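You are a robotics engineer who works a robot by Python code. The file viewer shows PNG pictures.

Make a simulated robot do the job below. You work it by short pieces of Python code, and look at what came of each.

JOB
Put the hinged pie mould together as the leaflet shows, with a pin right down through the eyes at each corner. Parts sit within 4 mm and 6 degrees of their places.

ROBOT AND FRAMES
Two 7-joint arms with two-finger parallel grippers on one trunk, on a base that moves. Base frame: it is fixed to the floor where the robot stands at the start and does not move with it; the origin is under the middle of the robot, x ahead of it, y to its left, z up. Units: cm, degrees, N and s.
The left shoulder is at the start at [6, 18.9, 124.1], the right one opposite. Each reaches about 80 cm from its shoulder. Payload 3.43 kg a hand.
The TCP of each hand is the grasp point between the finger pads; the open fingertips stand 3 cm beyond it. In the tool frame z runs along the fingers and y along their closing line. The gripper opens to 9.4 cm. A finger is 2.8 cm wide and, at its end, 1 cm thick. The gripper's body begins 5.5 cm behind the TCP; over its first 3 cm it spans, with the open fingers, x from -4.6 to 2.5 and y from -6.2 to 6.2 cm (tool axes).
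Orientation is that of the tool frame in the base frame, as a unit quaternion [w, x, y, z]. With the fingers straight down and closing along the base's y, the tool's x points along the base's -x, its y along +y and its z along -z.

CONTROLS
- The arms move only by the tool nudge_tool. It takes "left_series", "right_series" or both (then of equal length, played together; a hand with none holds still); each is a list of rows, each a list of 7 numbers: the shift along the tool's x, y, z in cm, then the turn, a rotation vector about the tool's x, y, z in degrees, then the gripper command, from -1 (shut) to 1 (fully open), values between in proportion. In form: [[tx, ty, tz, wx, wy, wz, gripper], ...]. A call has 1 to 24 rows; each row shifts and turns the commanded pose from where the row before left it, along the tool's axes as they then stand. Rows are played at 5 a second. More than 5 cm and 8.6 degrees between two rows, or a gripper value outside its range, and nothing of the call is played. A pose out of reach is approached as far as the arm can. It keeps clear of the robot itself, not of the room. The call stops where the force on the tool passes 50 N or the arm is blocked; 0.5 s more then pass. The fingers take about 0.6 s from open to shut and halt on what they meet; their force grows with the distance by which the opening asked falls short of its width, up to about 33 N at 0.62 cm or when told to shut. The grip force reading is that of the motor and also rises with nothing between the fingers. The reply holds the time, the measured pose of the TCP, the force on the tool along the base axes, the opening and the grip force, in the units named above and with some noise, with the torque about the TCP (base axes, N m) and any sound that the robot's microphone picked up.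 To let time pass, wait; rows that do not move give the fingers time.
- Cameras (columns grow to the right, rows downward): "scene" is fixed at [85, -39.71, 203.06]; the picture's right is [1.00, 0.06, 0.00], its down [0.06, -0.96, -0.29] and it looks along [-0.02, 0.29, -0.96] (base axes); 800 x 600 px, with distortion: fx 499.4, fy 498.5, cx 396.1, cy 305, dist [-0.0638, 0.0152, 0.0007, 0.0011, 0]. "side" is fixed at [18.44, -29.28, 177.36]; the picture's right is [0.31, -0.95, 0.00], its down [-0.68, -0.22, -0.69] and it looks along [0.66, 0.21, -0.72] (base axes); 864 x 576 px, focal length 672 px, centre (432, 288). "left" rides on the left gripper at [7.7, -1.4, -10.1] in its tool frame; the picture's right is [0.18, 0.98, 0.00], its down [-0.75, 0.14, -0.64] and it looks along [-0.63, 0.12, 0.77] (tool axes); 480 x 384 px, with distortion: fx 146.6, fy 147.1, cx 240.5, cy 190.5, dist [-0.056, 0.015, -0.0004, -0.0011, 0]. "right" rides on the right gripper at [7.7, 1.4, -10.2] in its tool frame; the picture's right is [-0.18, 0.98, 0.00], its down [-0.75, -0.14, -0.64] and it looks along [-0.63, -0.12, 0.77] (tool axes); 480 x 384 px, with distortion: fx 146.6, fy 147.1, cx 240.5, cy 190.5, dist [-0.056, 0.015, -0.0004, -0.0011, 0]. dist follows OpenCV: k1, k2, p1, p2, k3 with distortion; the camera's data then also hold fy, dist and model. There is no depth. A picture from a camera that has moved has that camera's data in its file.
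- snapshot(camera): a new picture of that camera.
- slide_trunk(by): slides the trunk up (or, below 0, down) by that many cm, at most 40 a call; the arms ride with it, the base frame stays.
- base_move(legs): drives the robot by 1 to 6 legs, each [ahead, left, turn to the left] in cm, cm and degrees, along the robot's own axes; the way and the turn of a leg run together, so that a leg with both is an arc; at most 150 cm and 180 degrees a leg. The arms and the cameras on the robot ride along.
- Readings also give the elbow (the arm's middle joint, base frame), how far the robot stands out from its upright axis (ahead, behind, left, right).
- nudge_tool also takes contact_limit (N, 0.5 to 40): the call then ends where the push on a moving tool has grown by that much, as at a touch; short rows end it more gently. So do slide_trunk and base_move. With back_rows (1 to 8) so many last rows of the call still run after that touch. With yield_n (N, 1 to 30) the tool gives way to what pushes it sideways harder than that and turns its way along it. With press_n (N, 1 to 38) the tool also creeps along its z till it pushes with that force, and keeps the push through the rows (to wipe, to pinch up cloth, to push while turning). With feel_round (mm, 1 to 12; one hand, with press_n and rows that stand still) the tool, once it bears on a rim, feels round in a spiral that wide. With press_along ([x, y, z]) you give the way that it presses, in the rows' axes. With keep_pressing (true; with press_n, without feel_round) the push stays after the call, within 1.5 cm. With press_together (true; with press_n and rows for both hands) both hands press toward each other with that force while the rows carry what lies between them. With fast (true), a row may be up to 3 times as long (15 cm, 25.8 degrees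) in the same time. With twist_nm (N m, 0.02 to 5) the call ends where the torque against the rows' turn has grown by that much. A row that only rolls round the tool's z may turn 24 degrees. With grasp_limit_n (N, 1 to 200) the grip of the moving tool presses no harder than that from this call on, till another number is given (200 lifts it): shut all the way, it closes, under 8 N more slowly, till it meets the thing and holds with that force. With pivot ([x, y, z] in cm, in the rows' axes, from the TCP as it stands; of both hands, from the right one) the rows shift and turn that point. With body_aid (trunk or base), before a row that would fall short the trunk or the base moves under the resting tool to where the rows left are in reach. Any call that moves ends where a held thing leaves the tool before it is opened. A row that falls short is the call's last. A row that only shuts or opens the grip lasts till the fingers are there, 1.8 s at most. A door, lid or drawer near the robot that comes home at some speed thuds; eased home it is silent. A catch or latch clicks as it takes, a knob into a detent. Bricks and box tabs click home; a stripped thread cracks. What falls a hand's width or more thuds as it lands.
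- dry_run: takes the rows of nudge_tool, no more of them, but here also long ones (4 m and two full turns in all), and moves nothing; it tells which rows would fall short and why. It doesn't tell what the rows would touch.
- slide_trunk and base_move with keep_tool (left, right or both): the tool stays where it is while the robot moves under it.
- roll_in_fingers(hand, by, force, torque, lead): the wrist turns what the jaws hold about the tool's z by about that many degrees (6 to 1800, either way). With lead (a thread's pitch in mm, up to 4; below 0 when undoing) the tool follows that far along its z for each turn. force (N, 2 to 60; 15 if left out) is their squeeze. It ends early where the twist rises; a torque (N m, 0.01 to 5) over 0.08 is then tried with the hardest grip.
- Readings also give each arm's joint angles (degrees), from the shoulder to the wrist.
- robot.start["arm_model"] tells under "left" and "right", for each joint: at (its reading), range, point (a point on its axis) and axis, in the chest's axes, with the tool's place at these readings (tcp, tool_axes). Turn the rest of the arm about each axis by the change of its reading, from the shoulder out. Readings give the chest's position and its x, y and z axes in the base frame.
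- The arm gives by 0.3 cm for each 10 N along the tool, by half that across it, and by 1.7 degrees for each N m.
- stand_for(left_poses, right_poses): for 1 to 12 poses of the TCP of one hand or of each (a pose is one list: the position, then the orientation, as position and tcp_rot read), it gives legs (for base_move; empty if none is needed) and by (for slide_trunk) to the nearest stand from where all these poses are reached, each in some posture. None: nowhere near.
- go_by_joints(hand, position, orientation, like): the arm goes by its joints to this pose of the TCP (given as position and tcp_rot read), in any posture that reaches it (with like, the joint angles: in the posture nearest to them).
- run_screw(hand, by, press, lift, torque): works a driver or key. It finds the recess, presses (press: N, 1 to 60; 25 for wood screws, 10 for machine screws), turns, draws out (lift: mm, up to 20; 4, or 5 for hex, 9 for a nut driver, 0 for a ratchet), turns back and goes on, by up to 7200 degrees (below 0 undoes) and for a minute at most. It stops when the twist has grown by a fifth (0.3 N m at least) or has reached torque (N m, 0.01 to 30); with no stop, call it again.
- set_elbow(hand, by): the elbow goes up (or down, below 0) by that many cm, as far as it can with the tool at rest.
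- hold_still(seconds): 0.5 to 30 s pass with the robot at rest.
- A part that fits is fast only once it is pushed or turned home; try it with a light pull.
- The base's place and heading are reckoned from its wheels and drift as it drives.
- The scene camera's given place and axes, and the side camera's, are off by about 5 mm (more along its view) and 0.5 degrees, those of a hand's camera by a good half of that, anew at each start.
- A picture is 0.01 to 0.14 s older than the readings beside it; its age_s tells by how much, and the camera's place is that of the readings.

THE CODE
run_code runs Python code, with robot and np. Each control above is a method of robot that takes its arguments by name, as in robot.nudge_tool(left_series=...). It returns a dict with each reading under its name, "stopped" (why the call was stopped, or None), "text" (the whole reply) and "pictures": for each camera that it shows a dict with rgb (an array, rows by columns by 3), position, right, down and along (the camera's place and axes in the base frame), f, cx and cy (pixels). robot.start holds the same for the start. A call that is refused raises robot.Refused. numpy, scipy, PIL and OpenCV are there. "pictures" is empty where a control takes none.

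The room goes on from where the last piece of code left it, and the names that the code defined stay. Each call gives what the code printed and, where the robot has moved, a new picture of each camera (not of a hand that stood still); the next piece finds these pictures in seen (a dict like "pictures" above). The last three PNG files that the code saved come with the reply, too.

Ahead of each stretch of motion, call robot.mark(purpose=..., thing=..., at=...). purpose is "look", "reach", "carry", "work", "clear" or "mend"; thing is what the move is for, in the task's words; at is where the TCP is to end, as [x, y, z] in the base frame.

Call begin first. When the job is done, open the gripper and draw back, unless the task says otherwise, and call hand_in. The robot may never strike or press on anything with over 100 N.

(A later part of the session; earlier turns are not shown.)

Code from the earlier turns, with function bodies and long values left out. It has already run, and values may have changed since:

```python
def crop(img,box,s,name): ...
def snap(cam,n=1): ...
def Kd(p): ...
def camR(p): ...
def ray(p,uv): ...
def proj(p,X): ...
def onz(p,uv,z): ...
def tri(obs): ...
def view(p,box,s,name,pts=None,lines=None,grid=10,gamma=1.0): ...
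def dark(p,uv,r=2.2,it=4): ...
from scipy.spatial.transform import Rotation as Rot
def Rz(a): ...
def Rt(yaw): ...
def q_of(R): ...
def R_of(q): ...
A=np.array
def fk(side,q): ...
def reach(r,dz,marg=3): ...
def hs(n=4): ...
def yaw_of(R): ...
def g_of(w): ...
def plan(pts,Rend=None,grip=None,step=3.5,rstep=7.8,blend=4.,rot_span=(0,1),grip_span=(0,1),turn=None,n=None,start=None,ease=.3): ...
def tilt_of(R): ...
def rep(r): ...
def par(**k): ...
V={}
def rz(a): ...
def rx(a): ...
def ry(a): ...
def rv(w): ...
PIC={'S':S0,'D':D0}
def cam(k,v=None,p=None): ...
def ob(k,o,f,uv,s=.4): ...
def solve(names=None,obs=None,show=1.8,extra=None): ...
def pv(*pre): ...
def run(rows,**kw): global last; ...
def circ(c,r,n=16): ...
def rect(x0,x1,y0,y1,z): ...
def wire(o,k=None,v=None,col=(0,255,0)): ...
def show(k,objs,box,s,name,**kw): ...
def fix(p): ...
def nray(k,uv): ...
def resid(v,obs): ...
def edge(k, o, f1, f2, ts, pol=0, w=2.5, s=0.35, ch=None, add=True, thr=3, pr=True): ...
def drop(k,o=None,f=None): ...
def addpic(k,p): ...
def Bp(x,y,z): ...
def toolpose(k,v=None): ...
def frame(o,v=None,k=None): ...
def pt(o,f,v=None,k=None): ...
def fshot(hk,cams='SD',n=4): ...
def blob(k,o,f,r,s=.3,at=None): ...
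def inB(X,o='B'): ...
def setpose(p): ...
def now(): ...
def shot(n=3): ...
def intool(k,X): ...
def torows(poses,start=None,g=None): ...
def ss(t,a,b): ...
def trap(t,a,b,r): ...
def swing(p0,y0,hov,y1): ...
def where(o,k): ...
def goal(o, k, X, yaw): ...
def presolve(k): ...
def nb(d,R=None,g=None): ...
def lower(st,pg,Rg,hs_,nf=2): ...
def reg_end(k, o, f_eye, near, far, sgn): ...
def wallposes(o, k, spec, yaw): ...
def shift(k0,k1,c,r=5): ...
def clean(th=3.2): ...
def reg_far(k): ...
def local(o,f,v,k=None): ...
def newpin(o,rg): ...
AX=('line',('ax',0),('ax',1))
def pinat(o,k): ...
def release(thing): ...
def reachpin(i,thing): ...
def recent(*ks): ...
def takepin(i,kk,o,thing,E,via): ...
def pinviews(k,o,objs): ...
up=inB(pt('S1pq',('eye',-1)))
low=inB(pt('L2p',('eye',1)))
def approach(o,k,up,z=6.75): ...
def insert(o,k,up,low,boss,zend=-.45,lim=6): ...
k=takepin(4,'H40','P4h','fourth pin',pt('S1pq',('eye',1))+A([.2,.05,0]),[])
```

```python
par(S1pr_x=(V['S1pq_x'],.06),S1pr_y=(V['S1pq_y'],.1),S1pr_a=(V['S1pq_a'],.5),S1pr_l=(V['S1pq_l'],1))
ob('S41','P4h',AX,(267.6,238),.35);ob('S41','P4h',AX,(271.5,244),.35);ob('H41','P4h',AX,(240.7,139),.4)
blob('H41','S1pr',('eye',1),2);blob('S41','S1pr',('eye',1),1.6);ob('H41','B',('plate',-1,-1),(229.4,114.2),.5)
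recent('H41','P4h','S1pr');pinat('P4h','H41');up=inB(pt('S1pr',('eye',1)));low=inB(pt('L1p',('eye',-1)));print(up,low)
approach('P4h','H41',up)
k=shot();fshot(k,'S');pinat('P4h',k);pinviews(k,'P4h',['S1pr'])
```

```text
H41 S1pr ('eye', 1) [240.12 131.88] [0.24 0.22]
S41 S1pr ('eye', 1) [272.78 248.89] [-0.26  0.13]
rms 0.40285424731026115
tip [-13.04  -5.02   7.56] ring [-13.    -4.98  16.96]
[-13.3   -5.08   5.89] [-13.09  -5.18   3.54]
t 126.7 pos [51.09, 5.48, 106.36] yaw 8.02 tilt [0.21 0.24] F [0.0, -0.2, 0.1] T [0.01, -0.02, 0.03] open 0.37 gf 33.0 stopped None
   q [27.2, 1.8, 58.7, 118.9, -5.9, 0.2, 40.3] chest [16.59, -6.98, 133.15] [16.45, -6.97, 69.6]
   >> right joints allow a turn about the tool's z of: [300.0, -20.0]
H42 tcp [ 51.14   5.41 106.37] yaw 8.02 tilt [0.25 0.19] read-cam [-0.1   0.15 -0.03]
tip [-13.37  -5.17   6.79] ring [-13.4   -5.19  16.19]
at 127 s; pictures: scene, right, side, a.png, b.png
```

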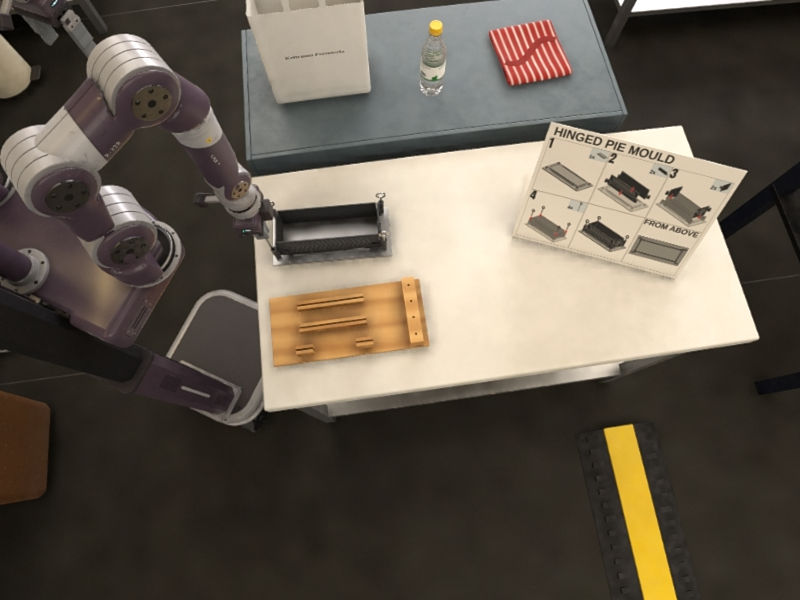

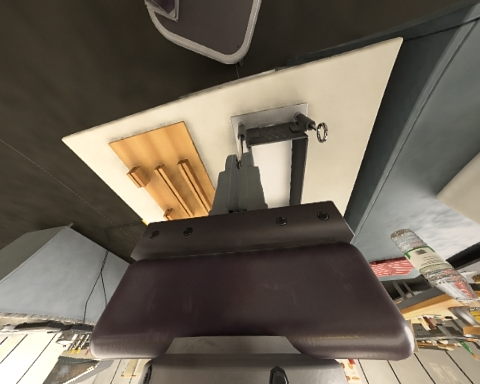

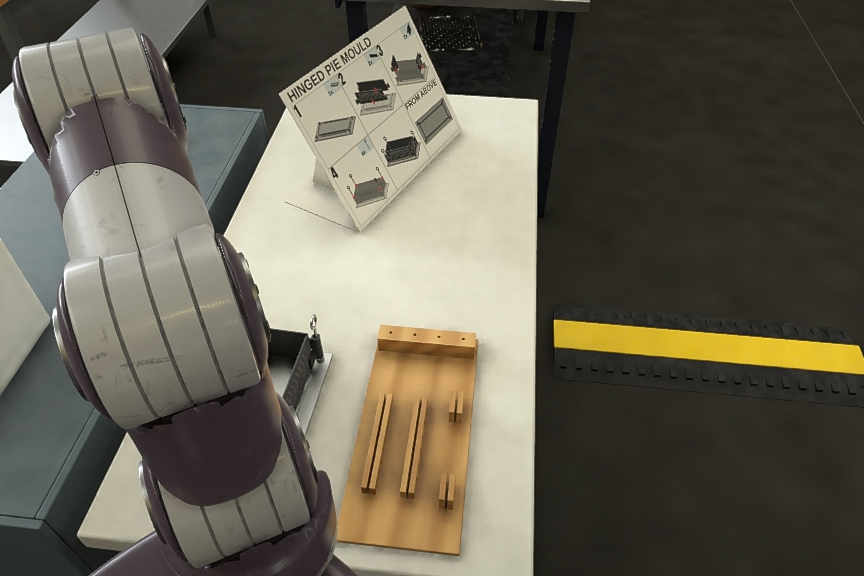

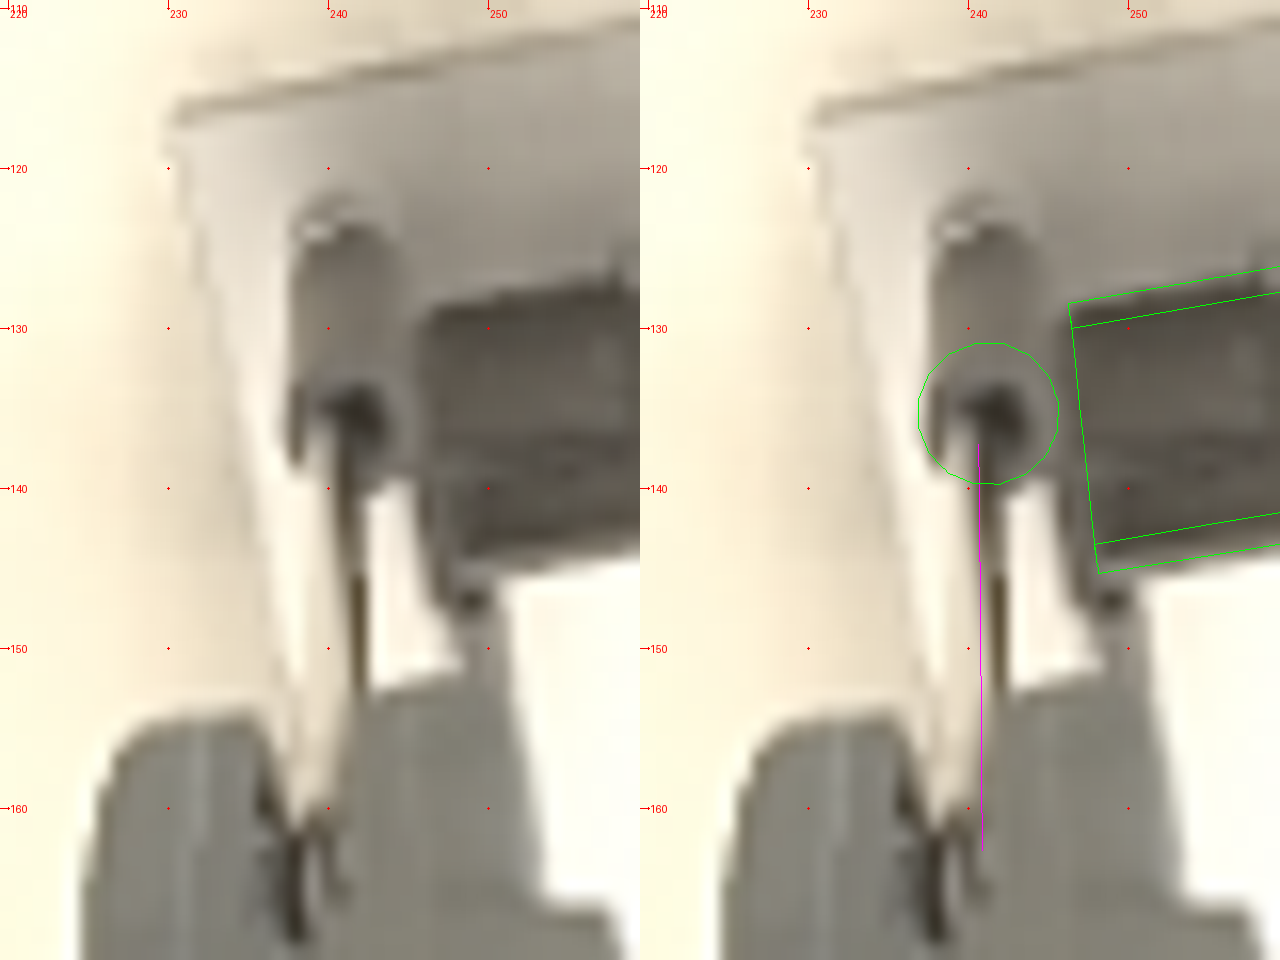

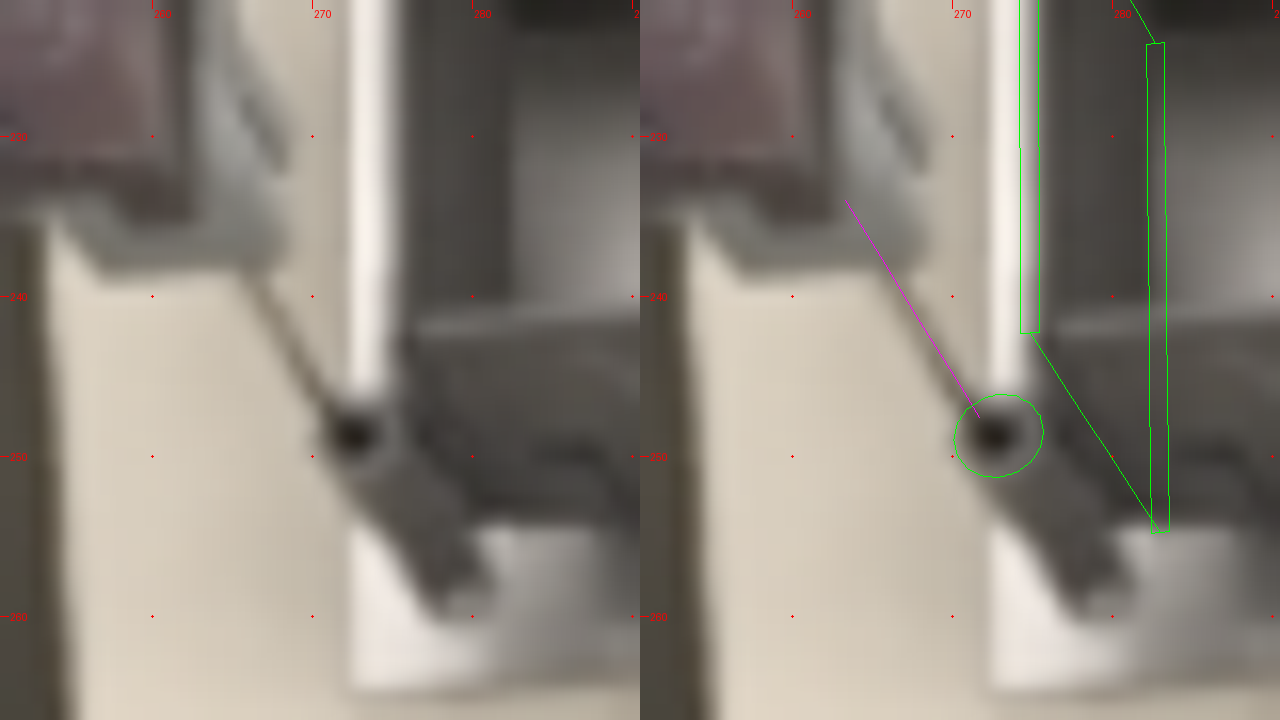

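```python
robot.mark(purpose='work',thing='fourth pin',at=[float(x) for x in Bp(-13.15,-5.1,11.2)])
insert('P4h','H42',up,low,(-V['EX'],-V['EY']))
k=shot();pinat('P4h',k)
view(PIC[k],(200,90,390,210),7,'a.png',gamma=.7)
```

```text
18
t 130.7 pos [51.37, 5.47, 99.54] yaw 8.02 tilt [0.11 0.12] F [0.3, 0.4, 0.1] T [0.04, -0.07, -0.01] open 0.37 gf 33.3 stopped stopped in row 17 (right hand): the force on the tool changed by as much as was asked; the commanded pose now lies on the row's line, as far along as the tool got
   q [27.3, 1.6, 82.4, 95.9, -2.8, 0.0, 37.1] chest [16.63, -6.96, 133.14] [16.45, -6.97, 69.6]
   >> right joints allow a turn about the tool's z of: [300.0, -360.0]
   >> stopped in row 17 (right hand): the force on the tool changed by as much as was asked; the commanded pose now lies on the row's line, as far along as the tool got
H43 tcp [51.38  5.45 99.61] yaw 7.97 tilt [0.13 0.04] read-cam [-0.01  0.03 -0.14]
tip [-13.16  -5.18   0.03] ring [-13.16  -5.18   9.43]
at 131 s; pictures: scene, right, side, a.png
```

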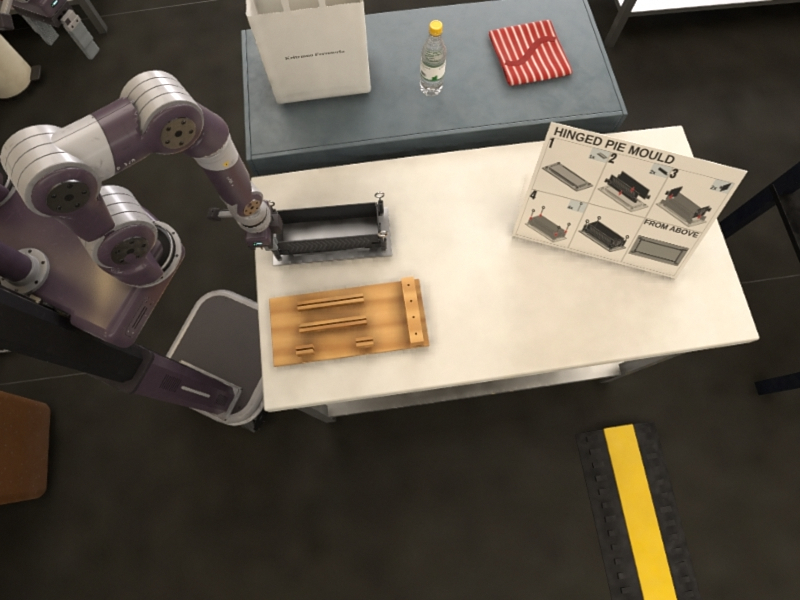

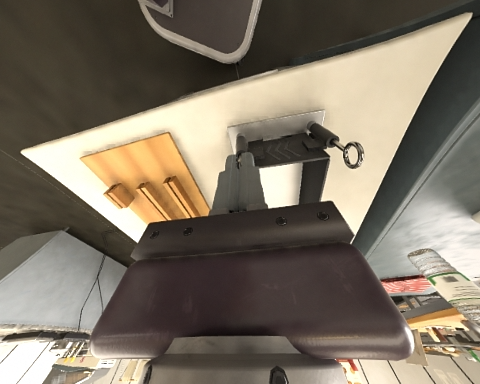

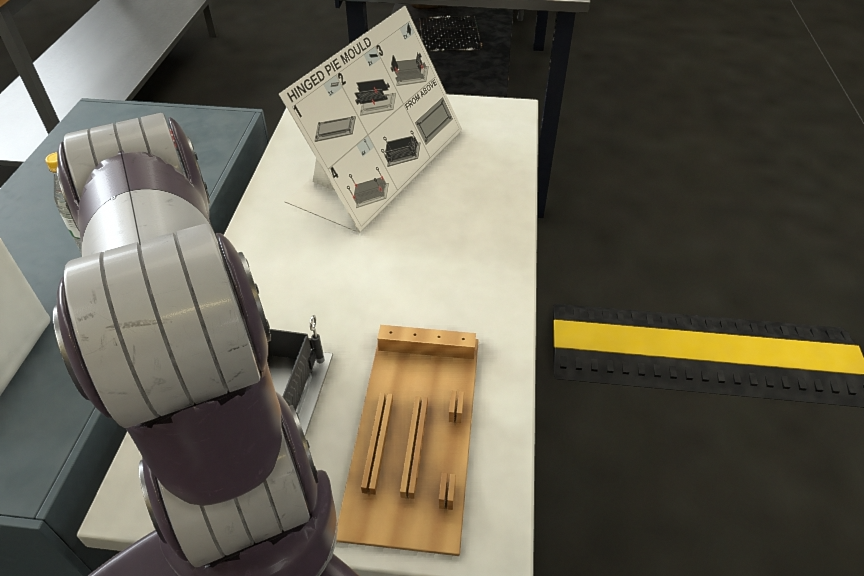

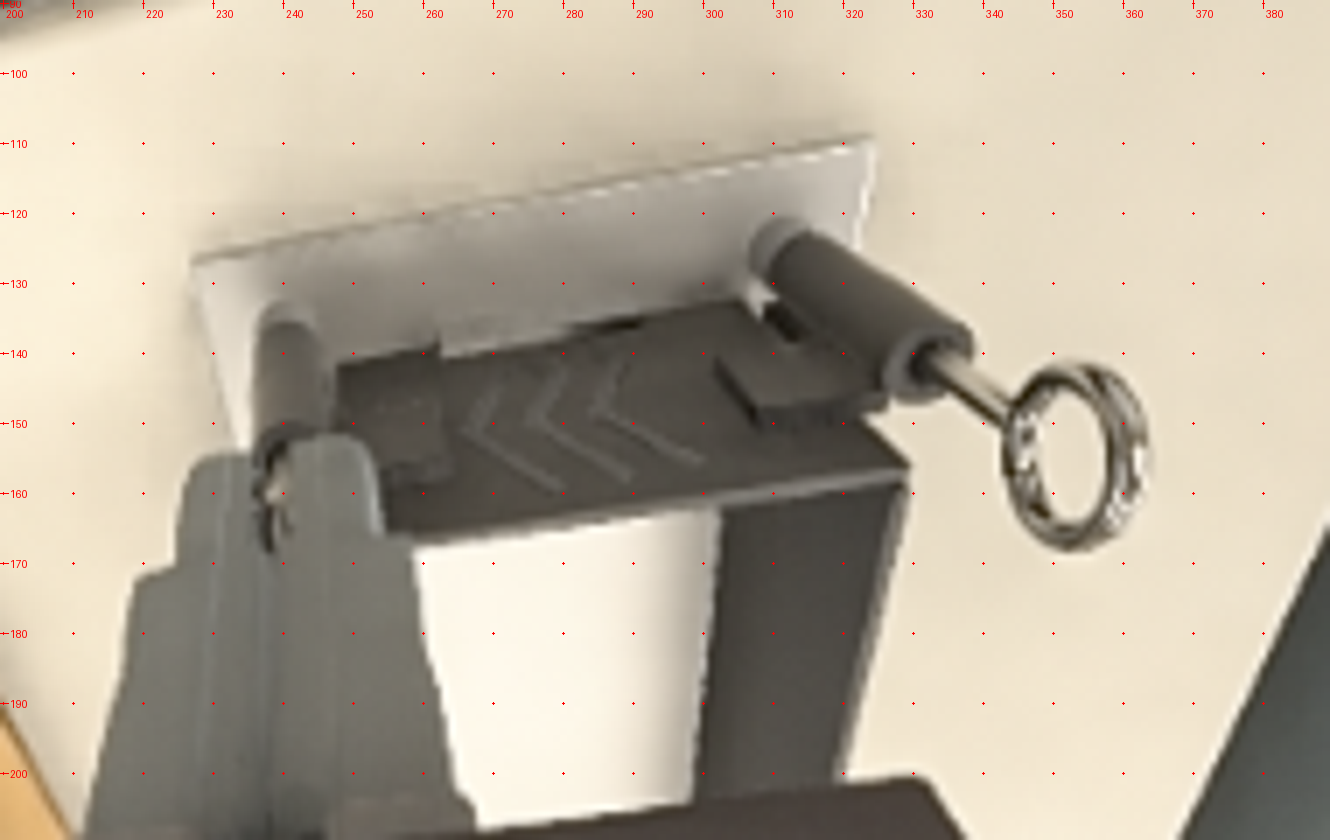

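```python
p,R=now(); print(p)
rows=plan([np.r_[p[:2],107],(47,14,116)],Rt(20),grip=1.0,grip_span=(.35,1),start=(p,R))
print(np.round(rows,2))
print(robot.dry_run(right_series=rows)['text'])
```

```text
[51.38  5.45 99.61]
[[-0.    0.   -1.44 -0.    0.01 -0.86 -1.  ]
 [ 0.    0.02 -2.55 -0.    0.02 -1.53 -1.  ]
 [ 0.2   0.69 -3.09  0.    0.02 -1.91 -0.98]
 [ 0.45  1.71 -2.64  0.    0.02 -1.91 -0.49]
 [ 0.52  2.26 -2.2   0.    0.02 -1.91 -0.  ]
 [ 0.44  2.29 -2.18  0.    0.02 -1.91  0.49]
 [ 0.26  1.61 -1.53  0.    0.01 -1.34  0.83]
 [ 0.11  0.81 -0.76  0.    0.01 -0.67  1.  ]]
every row is in reach
at 131 s; pictures: scene, side
```

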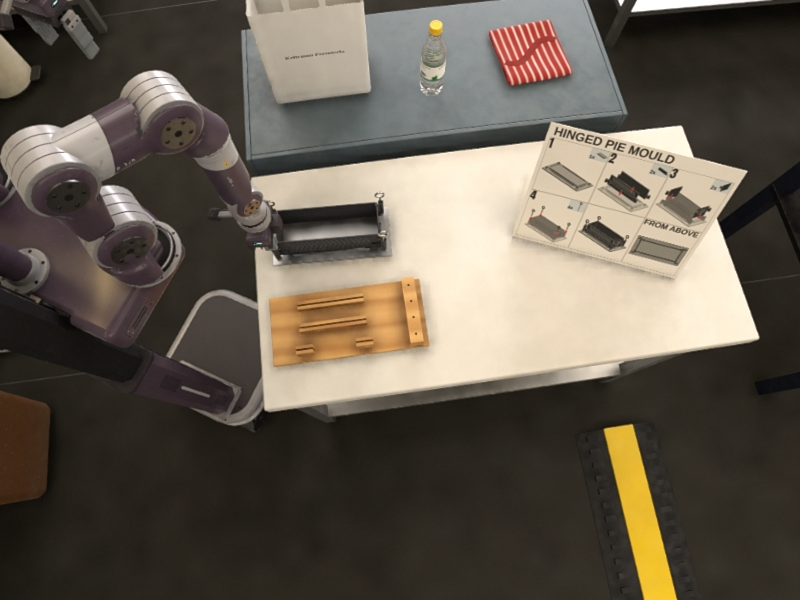

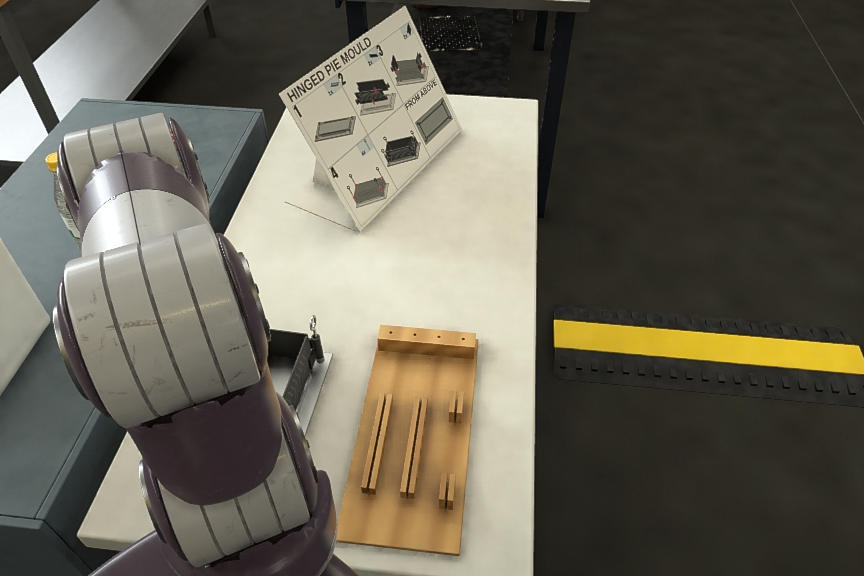

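```python
release('fourth pin')
robot.mark(purpose='clear',thing='pie mould',at=[47.,14.,116.])
p,R=now()
rows=plan([np.r_[p[:2],108],(47,14,116)],Rt(20),grip=1.0,grip_span=(.35,1),start=(p,R),blend=3.5)
print(np.round(rows,2))
r=run(rows)
print(r['text'])
```

```text
t 131.6 pos [51.21, 5.5, 99.81] yaw 7.91 tilt [ 0.01 -0.11] F [0.7, -0.4, -0.5] T [0.0, -0.02, 0.0] open 2.98 gf 0.1 stopped None
   q [27.2, -2.0, 85.5, 94.2, -1.7, 2.2, 36.1] chest [16.59, -6.99, 133.1] [16.45, -6.97, 69.6]
   >> right joints allow a turn about the tool's z of: [300.0, -360.0]
[[-0.   -0.   -1.44 -0.01  0.   -0.86 -0.36]
 [-0.   -0.   -2.56 -0.01  0.   -1.53 -0.36]
 [ 0.11  0.36 -3.17 -0.02  0.   -1.92 -0.35]
 [ 0.42  1.61 -2.71 -0.02  0.   -1.92 -0.01]
 [ 0.54  2.36 -2.1  -0.02  0.   -1.92  0.32]
 [ 0.46  2.41 -2.07 -0.02  0.   -1.92  0.65]
 [ 0.27  1.69 -1.45 -0.01  0.   -1.34  0.88]
 [ 0.11  0.85 -0.72 -0.01  0.   -0.67  1.  ]]
t 134.2 pos [46.87, 13.93, 116.23] yaw 19.92 tilt [ 0.13 -0.09] F [0.0, 0.5, 0.7] T [-0.05, 0.01, -0.02] open 9.38 gf 0.0 stopped None
   q [5.3, -4.9, 39.7, 122.1, -0.6, 23.1, 45.0] chest [16.58, -7.12, 133.44] [16.45, -6.97, 69.6]
   >> right joints allow a turn about the tool's z of: [120.0, -210.0]
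t: 134.2
left_position: [13.98, 34.21, 130.59]
left_tcp_rot: [-0.001, -0.57, 0.821, 0.0]
left_ft_force: [-0.2, -0.2, -0.8]
left_wrist_torque: [0.04, -0.04, -0.02]
left_opening: 9.4
left_grip_force: 0.0
left_joint angles: [-3.9, 2.1, 11.7, 111.4, 0.0, 54.9, 3.9]
left_elbow: [4.03, 12.39, 164.05]
right_position: [46.87, 13.93, 116.23]
right_tcp_rot: [0.001, -0.173, 0.985, -0.001]
right_ft_force: [0.0, 0.5, 0.7]
right_wrist_torque: [-0.05, 0.01, -0.02]
right_opening: 9.38
right_grip_force: 0.0
right_joint angles: [5.3, -4.9, 39.7, 122.1, -0.6, 23.1, 45.0]
right_elbow: [40.61, 1.44, 160.19]
right joints allow a turn about the tool's z of: [120.0, -210.0]
trunk travel left (down, up): [-90.3, 8.7]
robot x, y, heading: [16.45, -6.97, 69.6]
stands out: [42.5, 26.5, 25.9, 26.4]
chest position: [16.58, -7.12, 133.44]
chest axes: [[0.3482, 0.9374, -0.0009], [-0.9374, 0.3482, 0.0001], [0.0004, 0.0008, 1.0]]
at 134 s; pictures: scene, right, side
```

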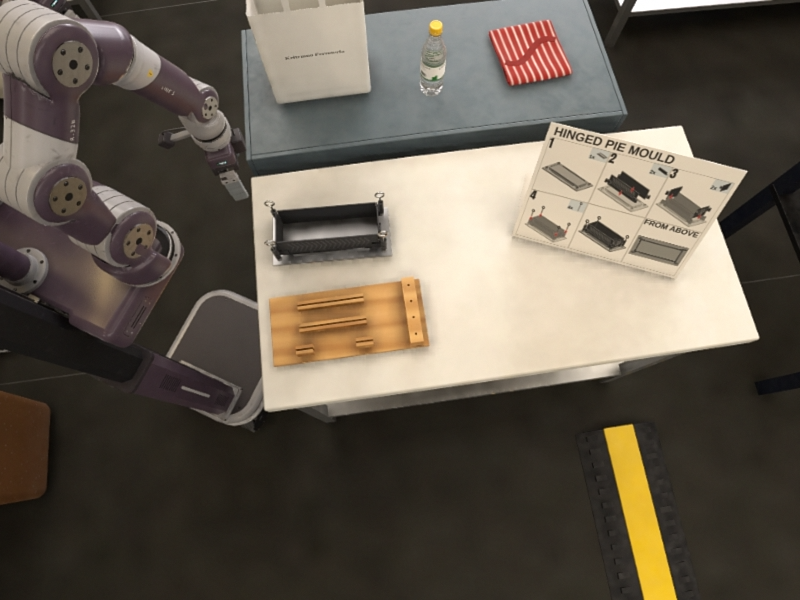

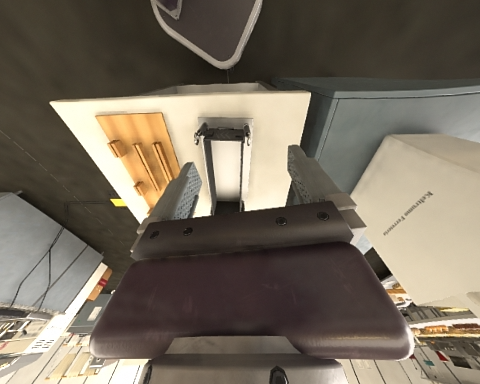

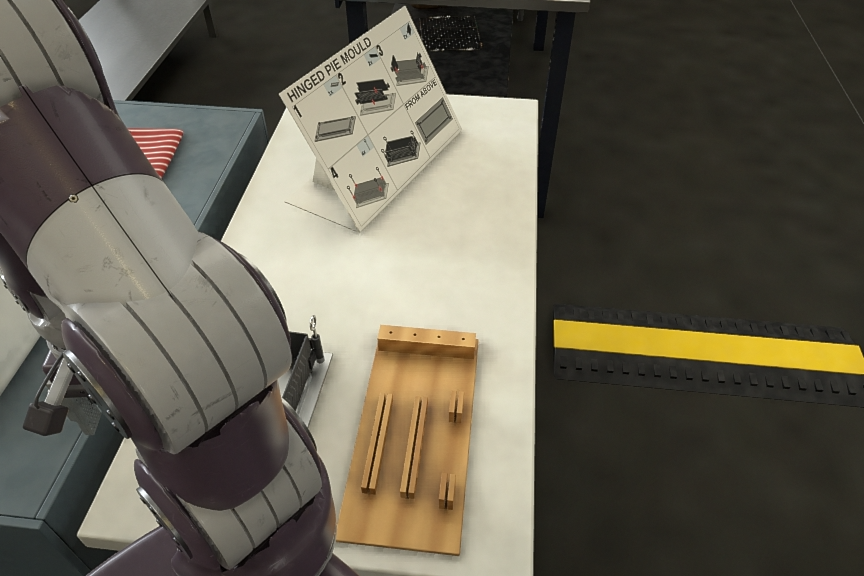

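```python
k=shot(); fshot(k); print(k)
show('S'+k[1:],['L1p','L2p','S1pr','S2pq'],(255,180,405,280),8,'a.png')
show('S'+k[1:],[],(255,180,405,280),8,'b.png')
show(k,[],(170,100,280,220),9,'c.png')
```

```text
H44 tcp [ 46.94  13.96 116.21] yaw 19.91 tilt [ 0.21 -0.16] read-cam [-0.14 -0.05  0.05]
H44
at 134 s; pictures: a.png, b.png, c.png
```

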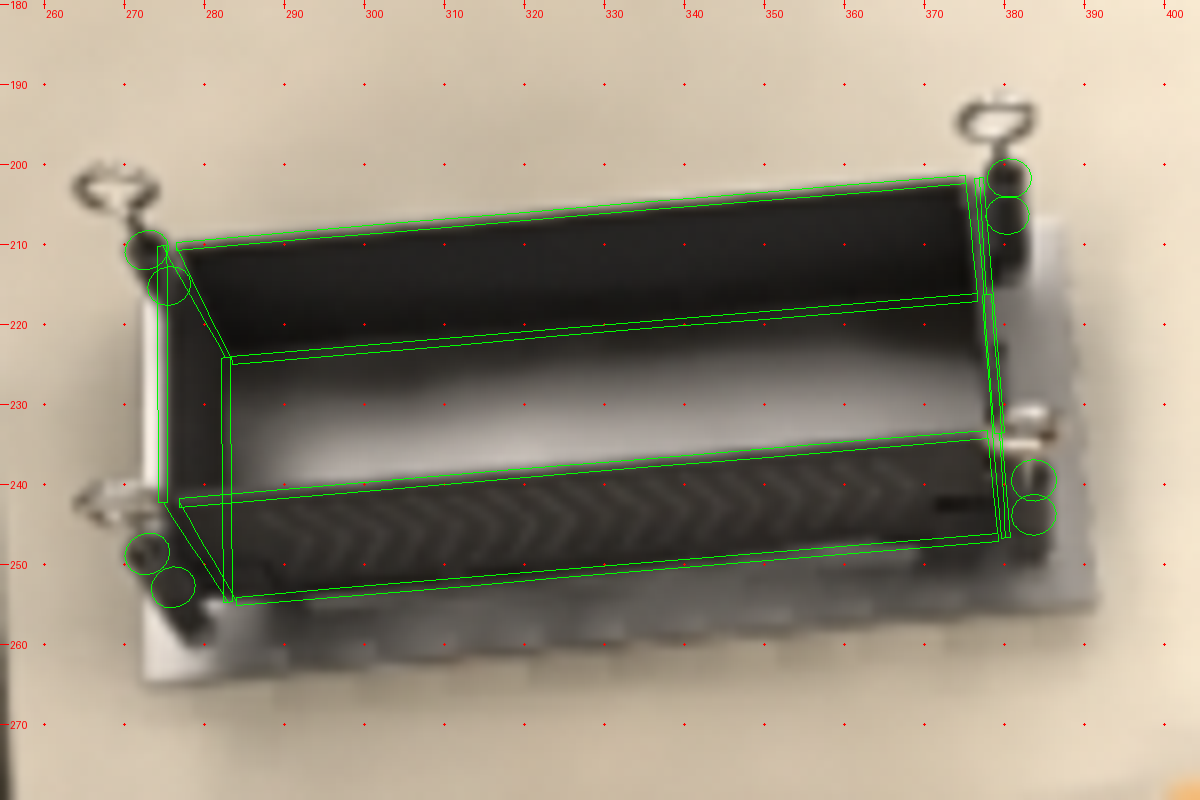

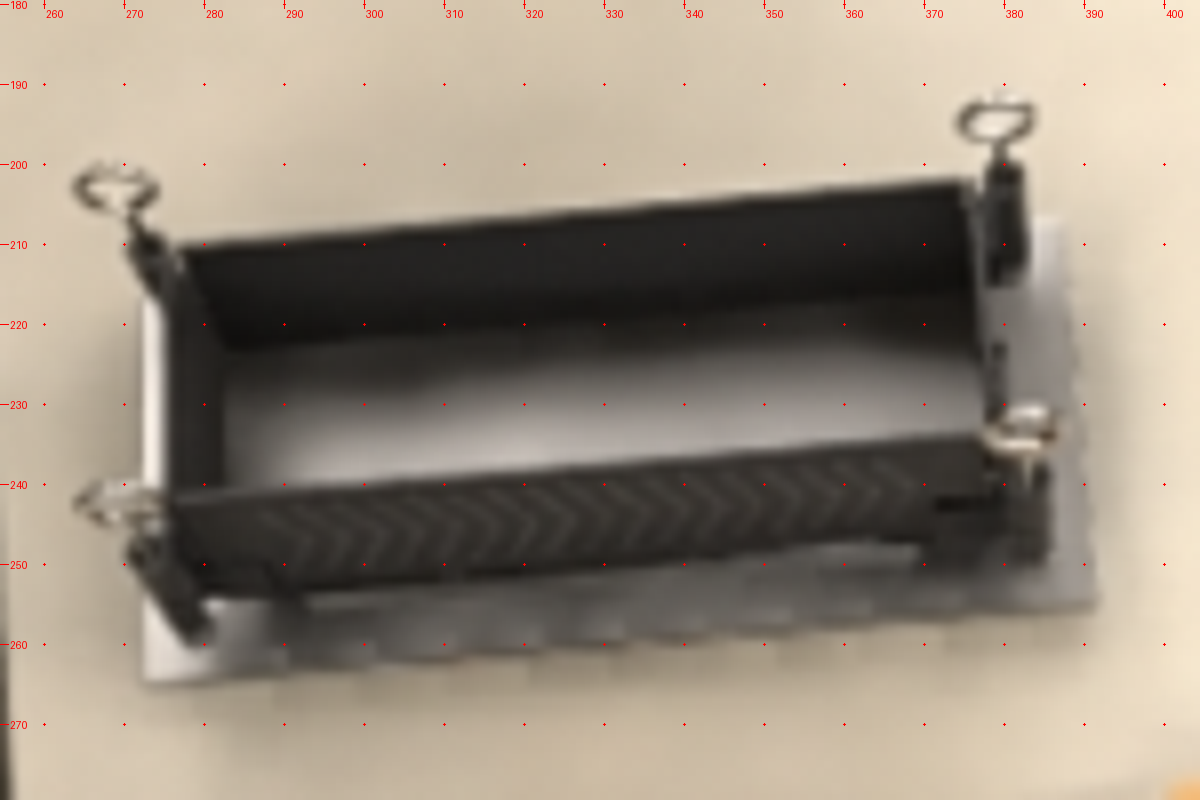

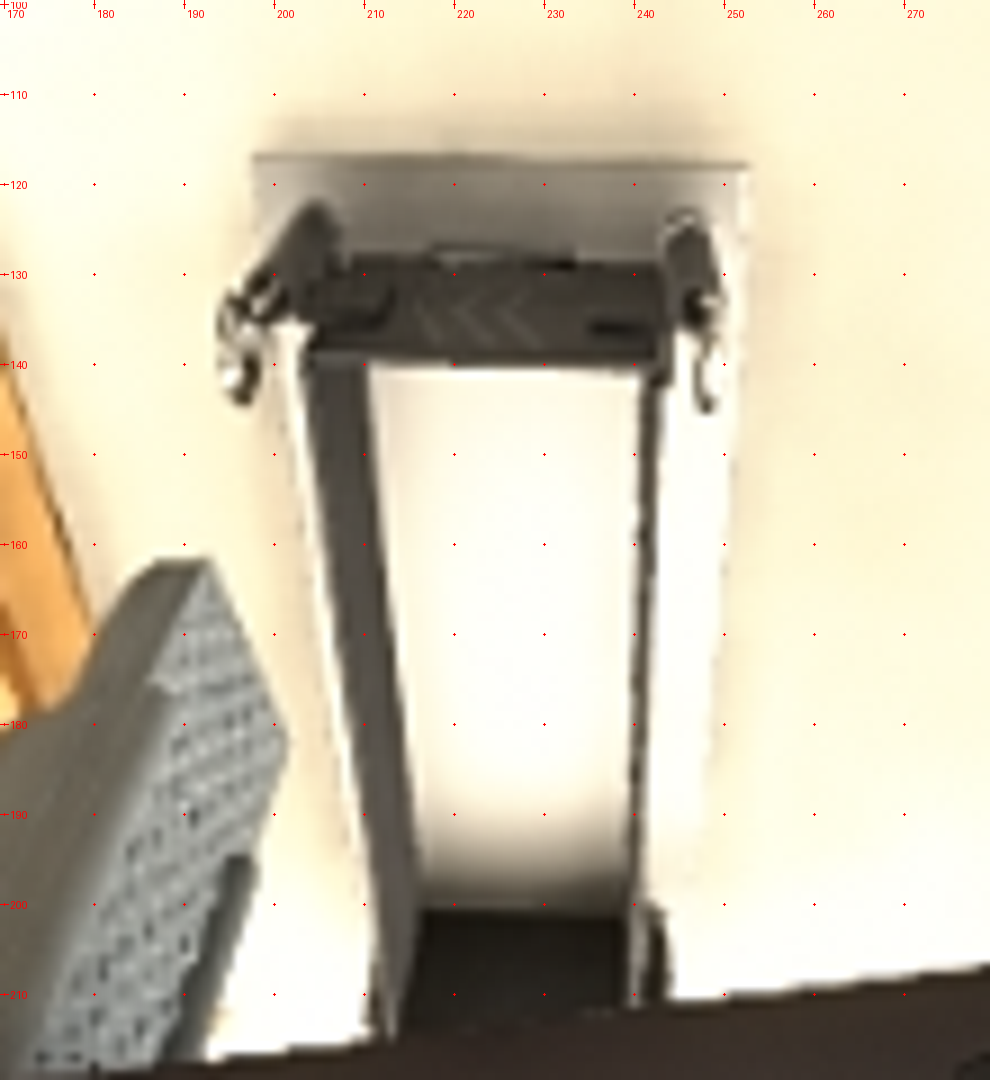

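```python
th=np.linspace(0,2*np.pi,25)
L=[]
for sx in (1,-1):
    for sy in (1,-1):
        L.append([Bp(sx*13.14+1.1*np.cos(t),sy*5.1,9.45+1.1*np.sin(t)) for t in th])
        L.append([Bp(sx*13.14,sy*5.1,0),Bp(sx*13.14,sy*5.1,8.3)])
view(cam('S44'),(255,180,405,280),8,'a.png',lines=L)
view(cam('H44'),(180,110,265,155),13,'b.png',lines=L)
view(cam('S44'),(505,115,755,285),5,'c.png',grid=0)
```

```text
at 134 s; pictures: a.png, b.png, c.png
```

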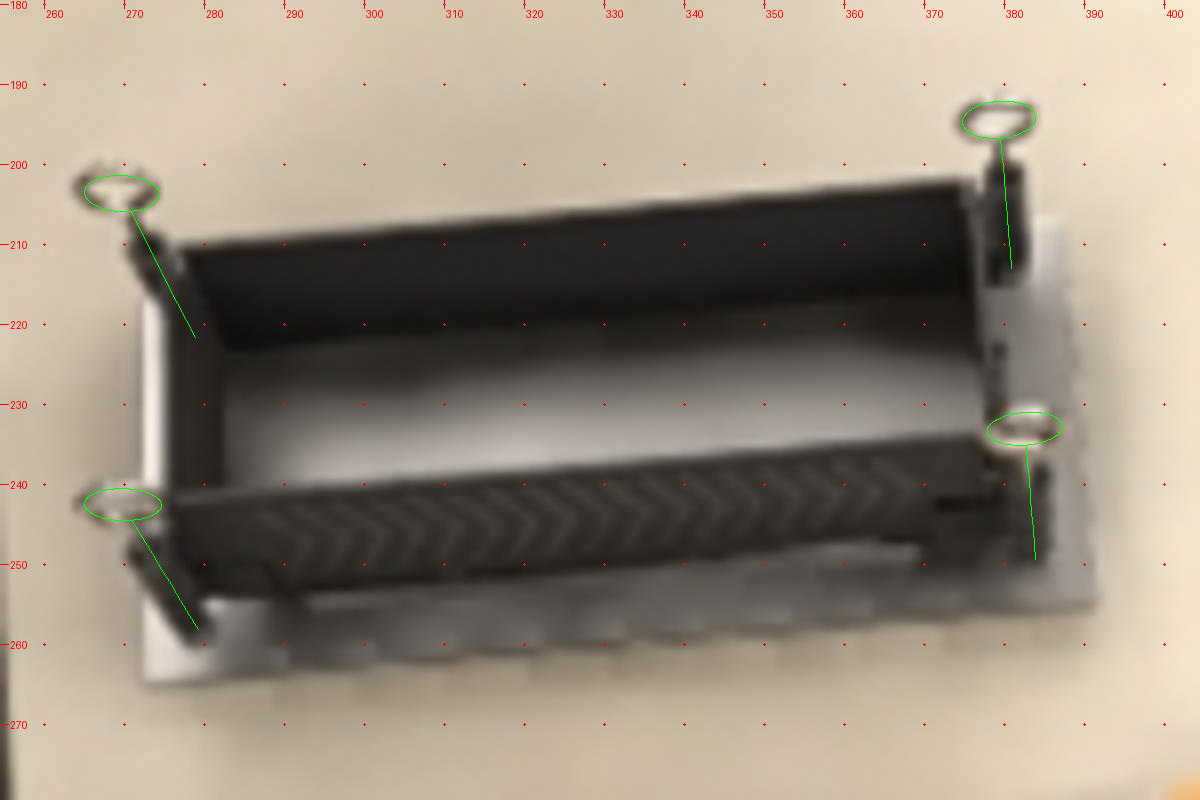

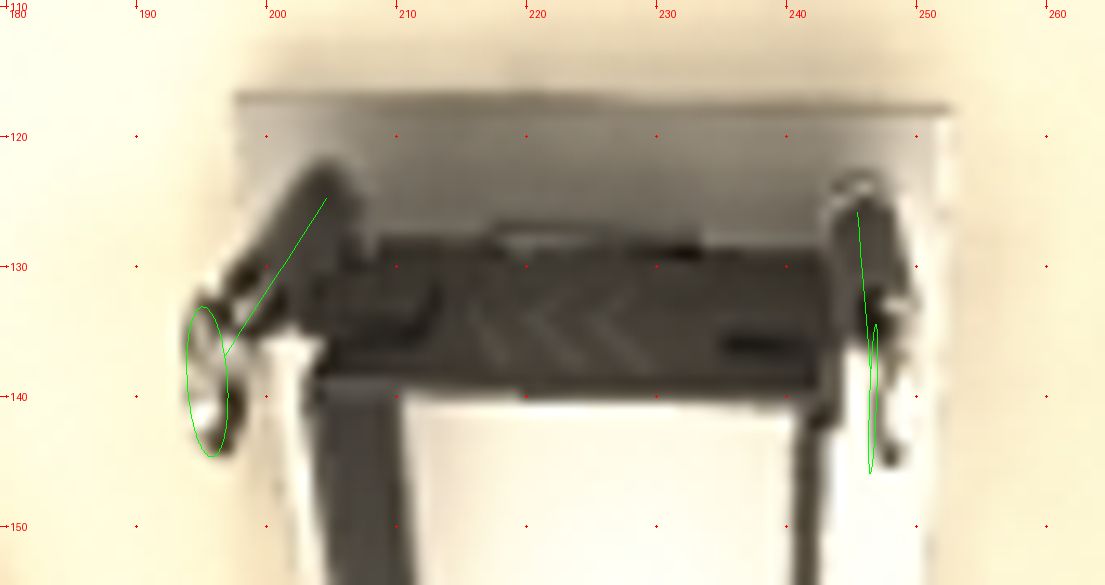

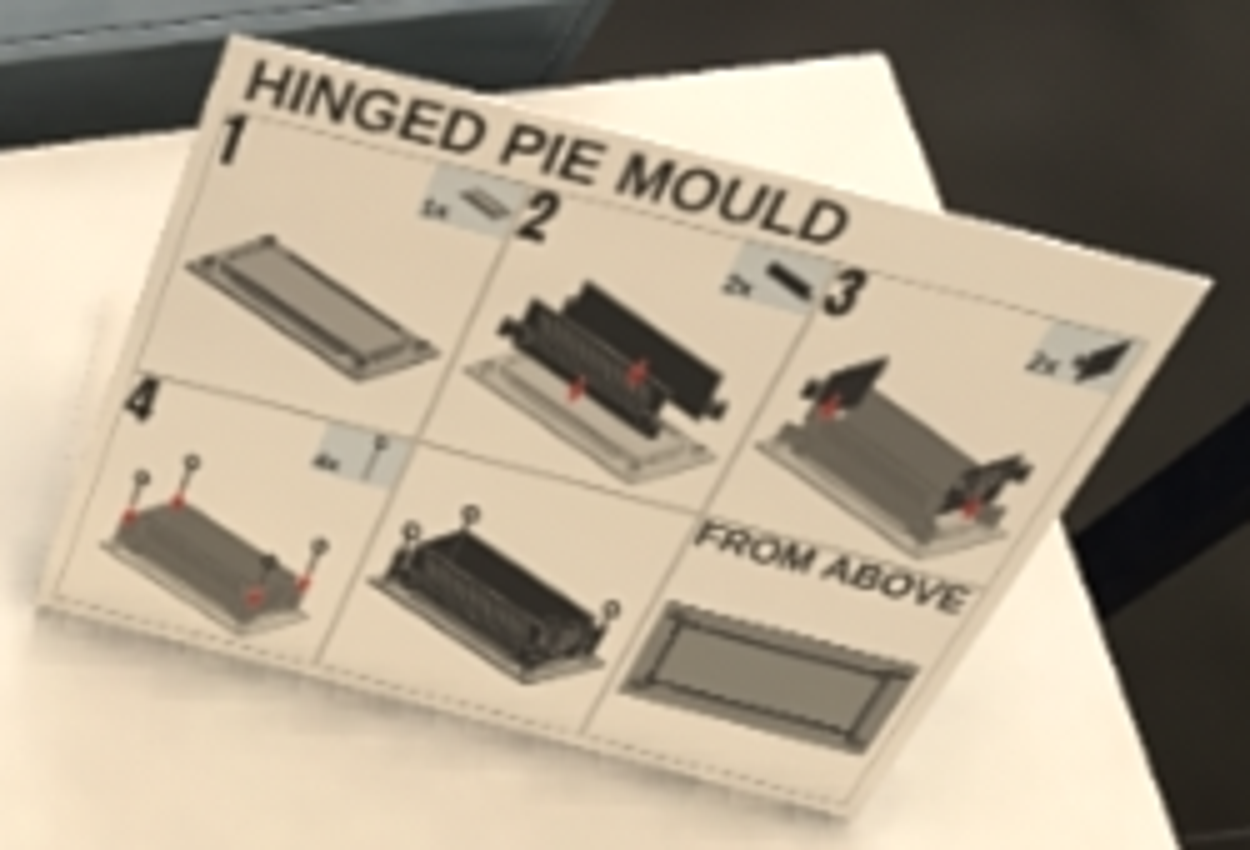

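Request:
hand_in()

```text
Handed in.
```

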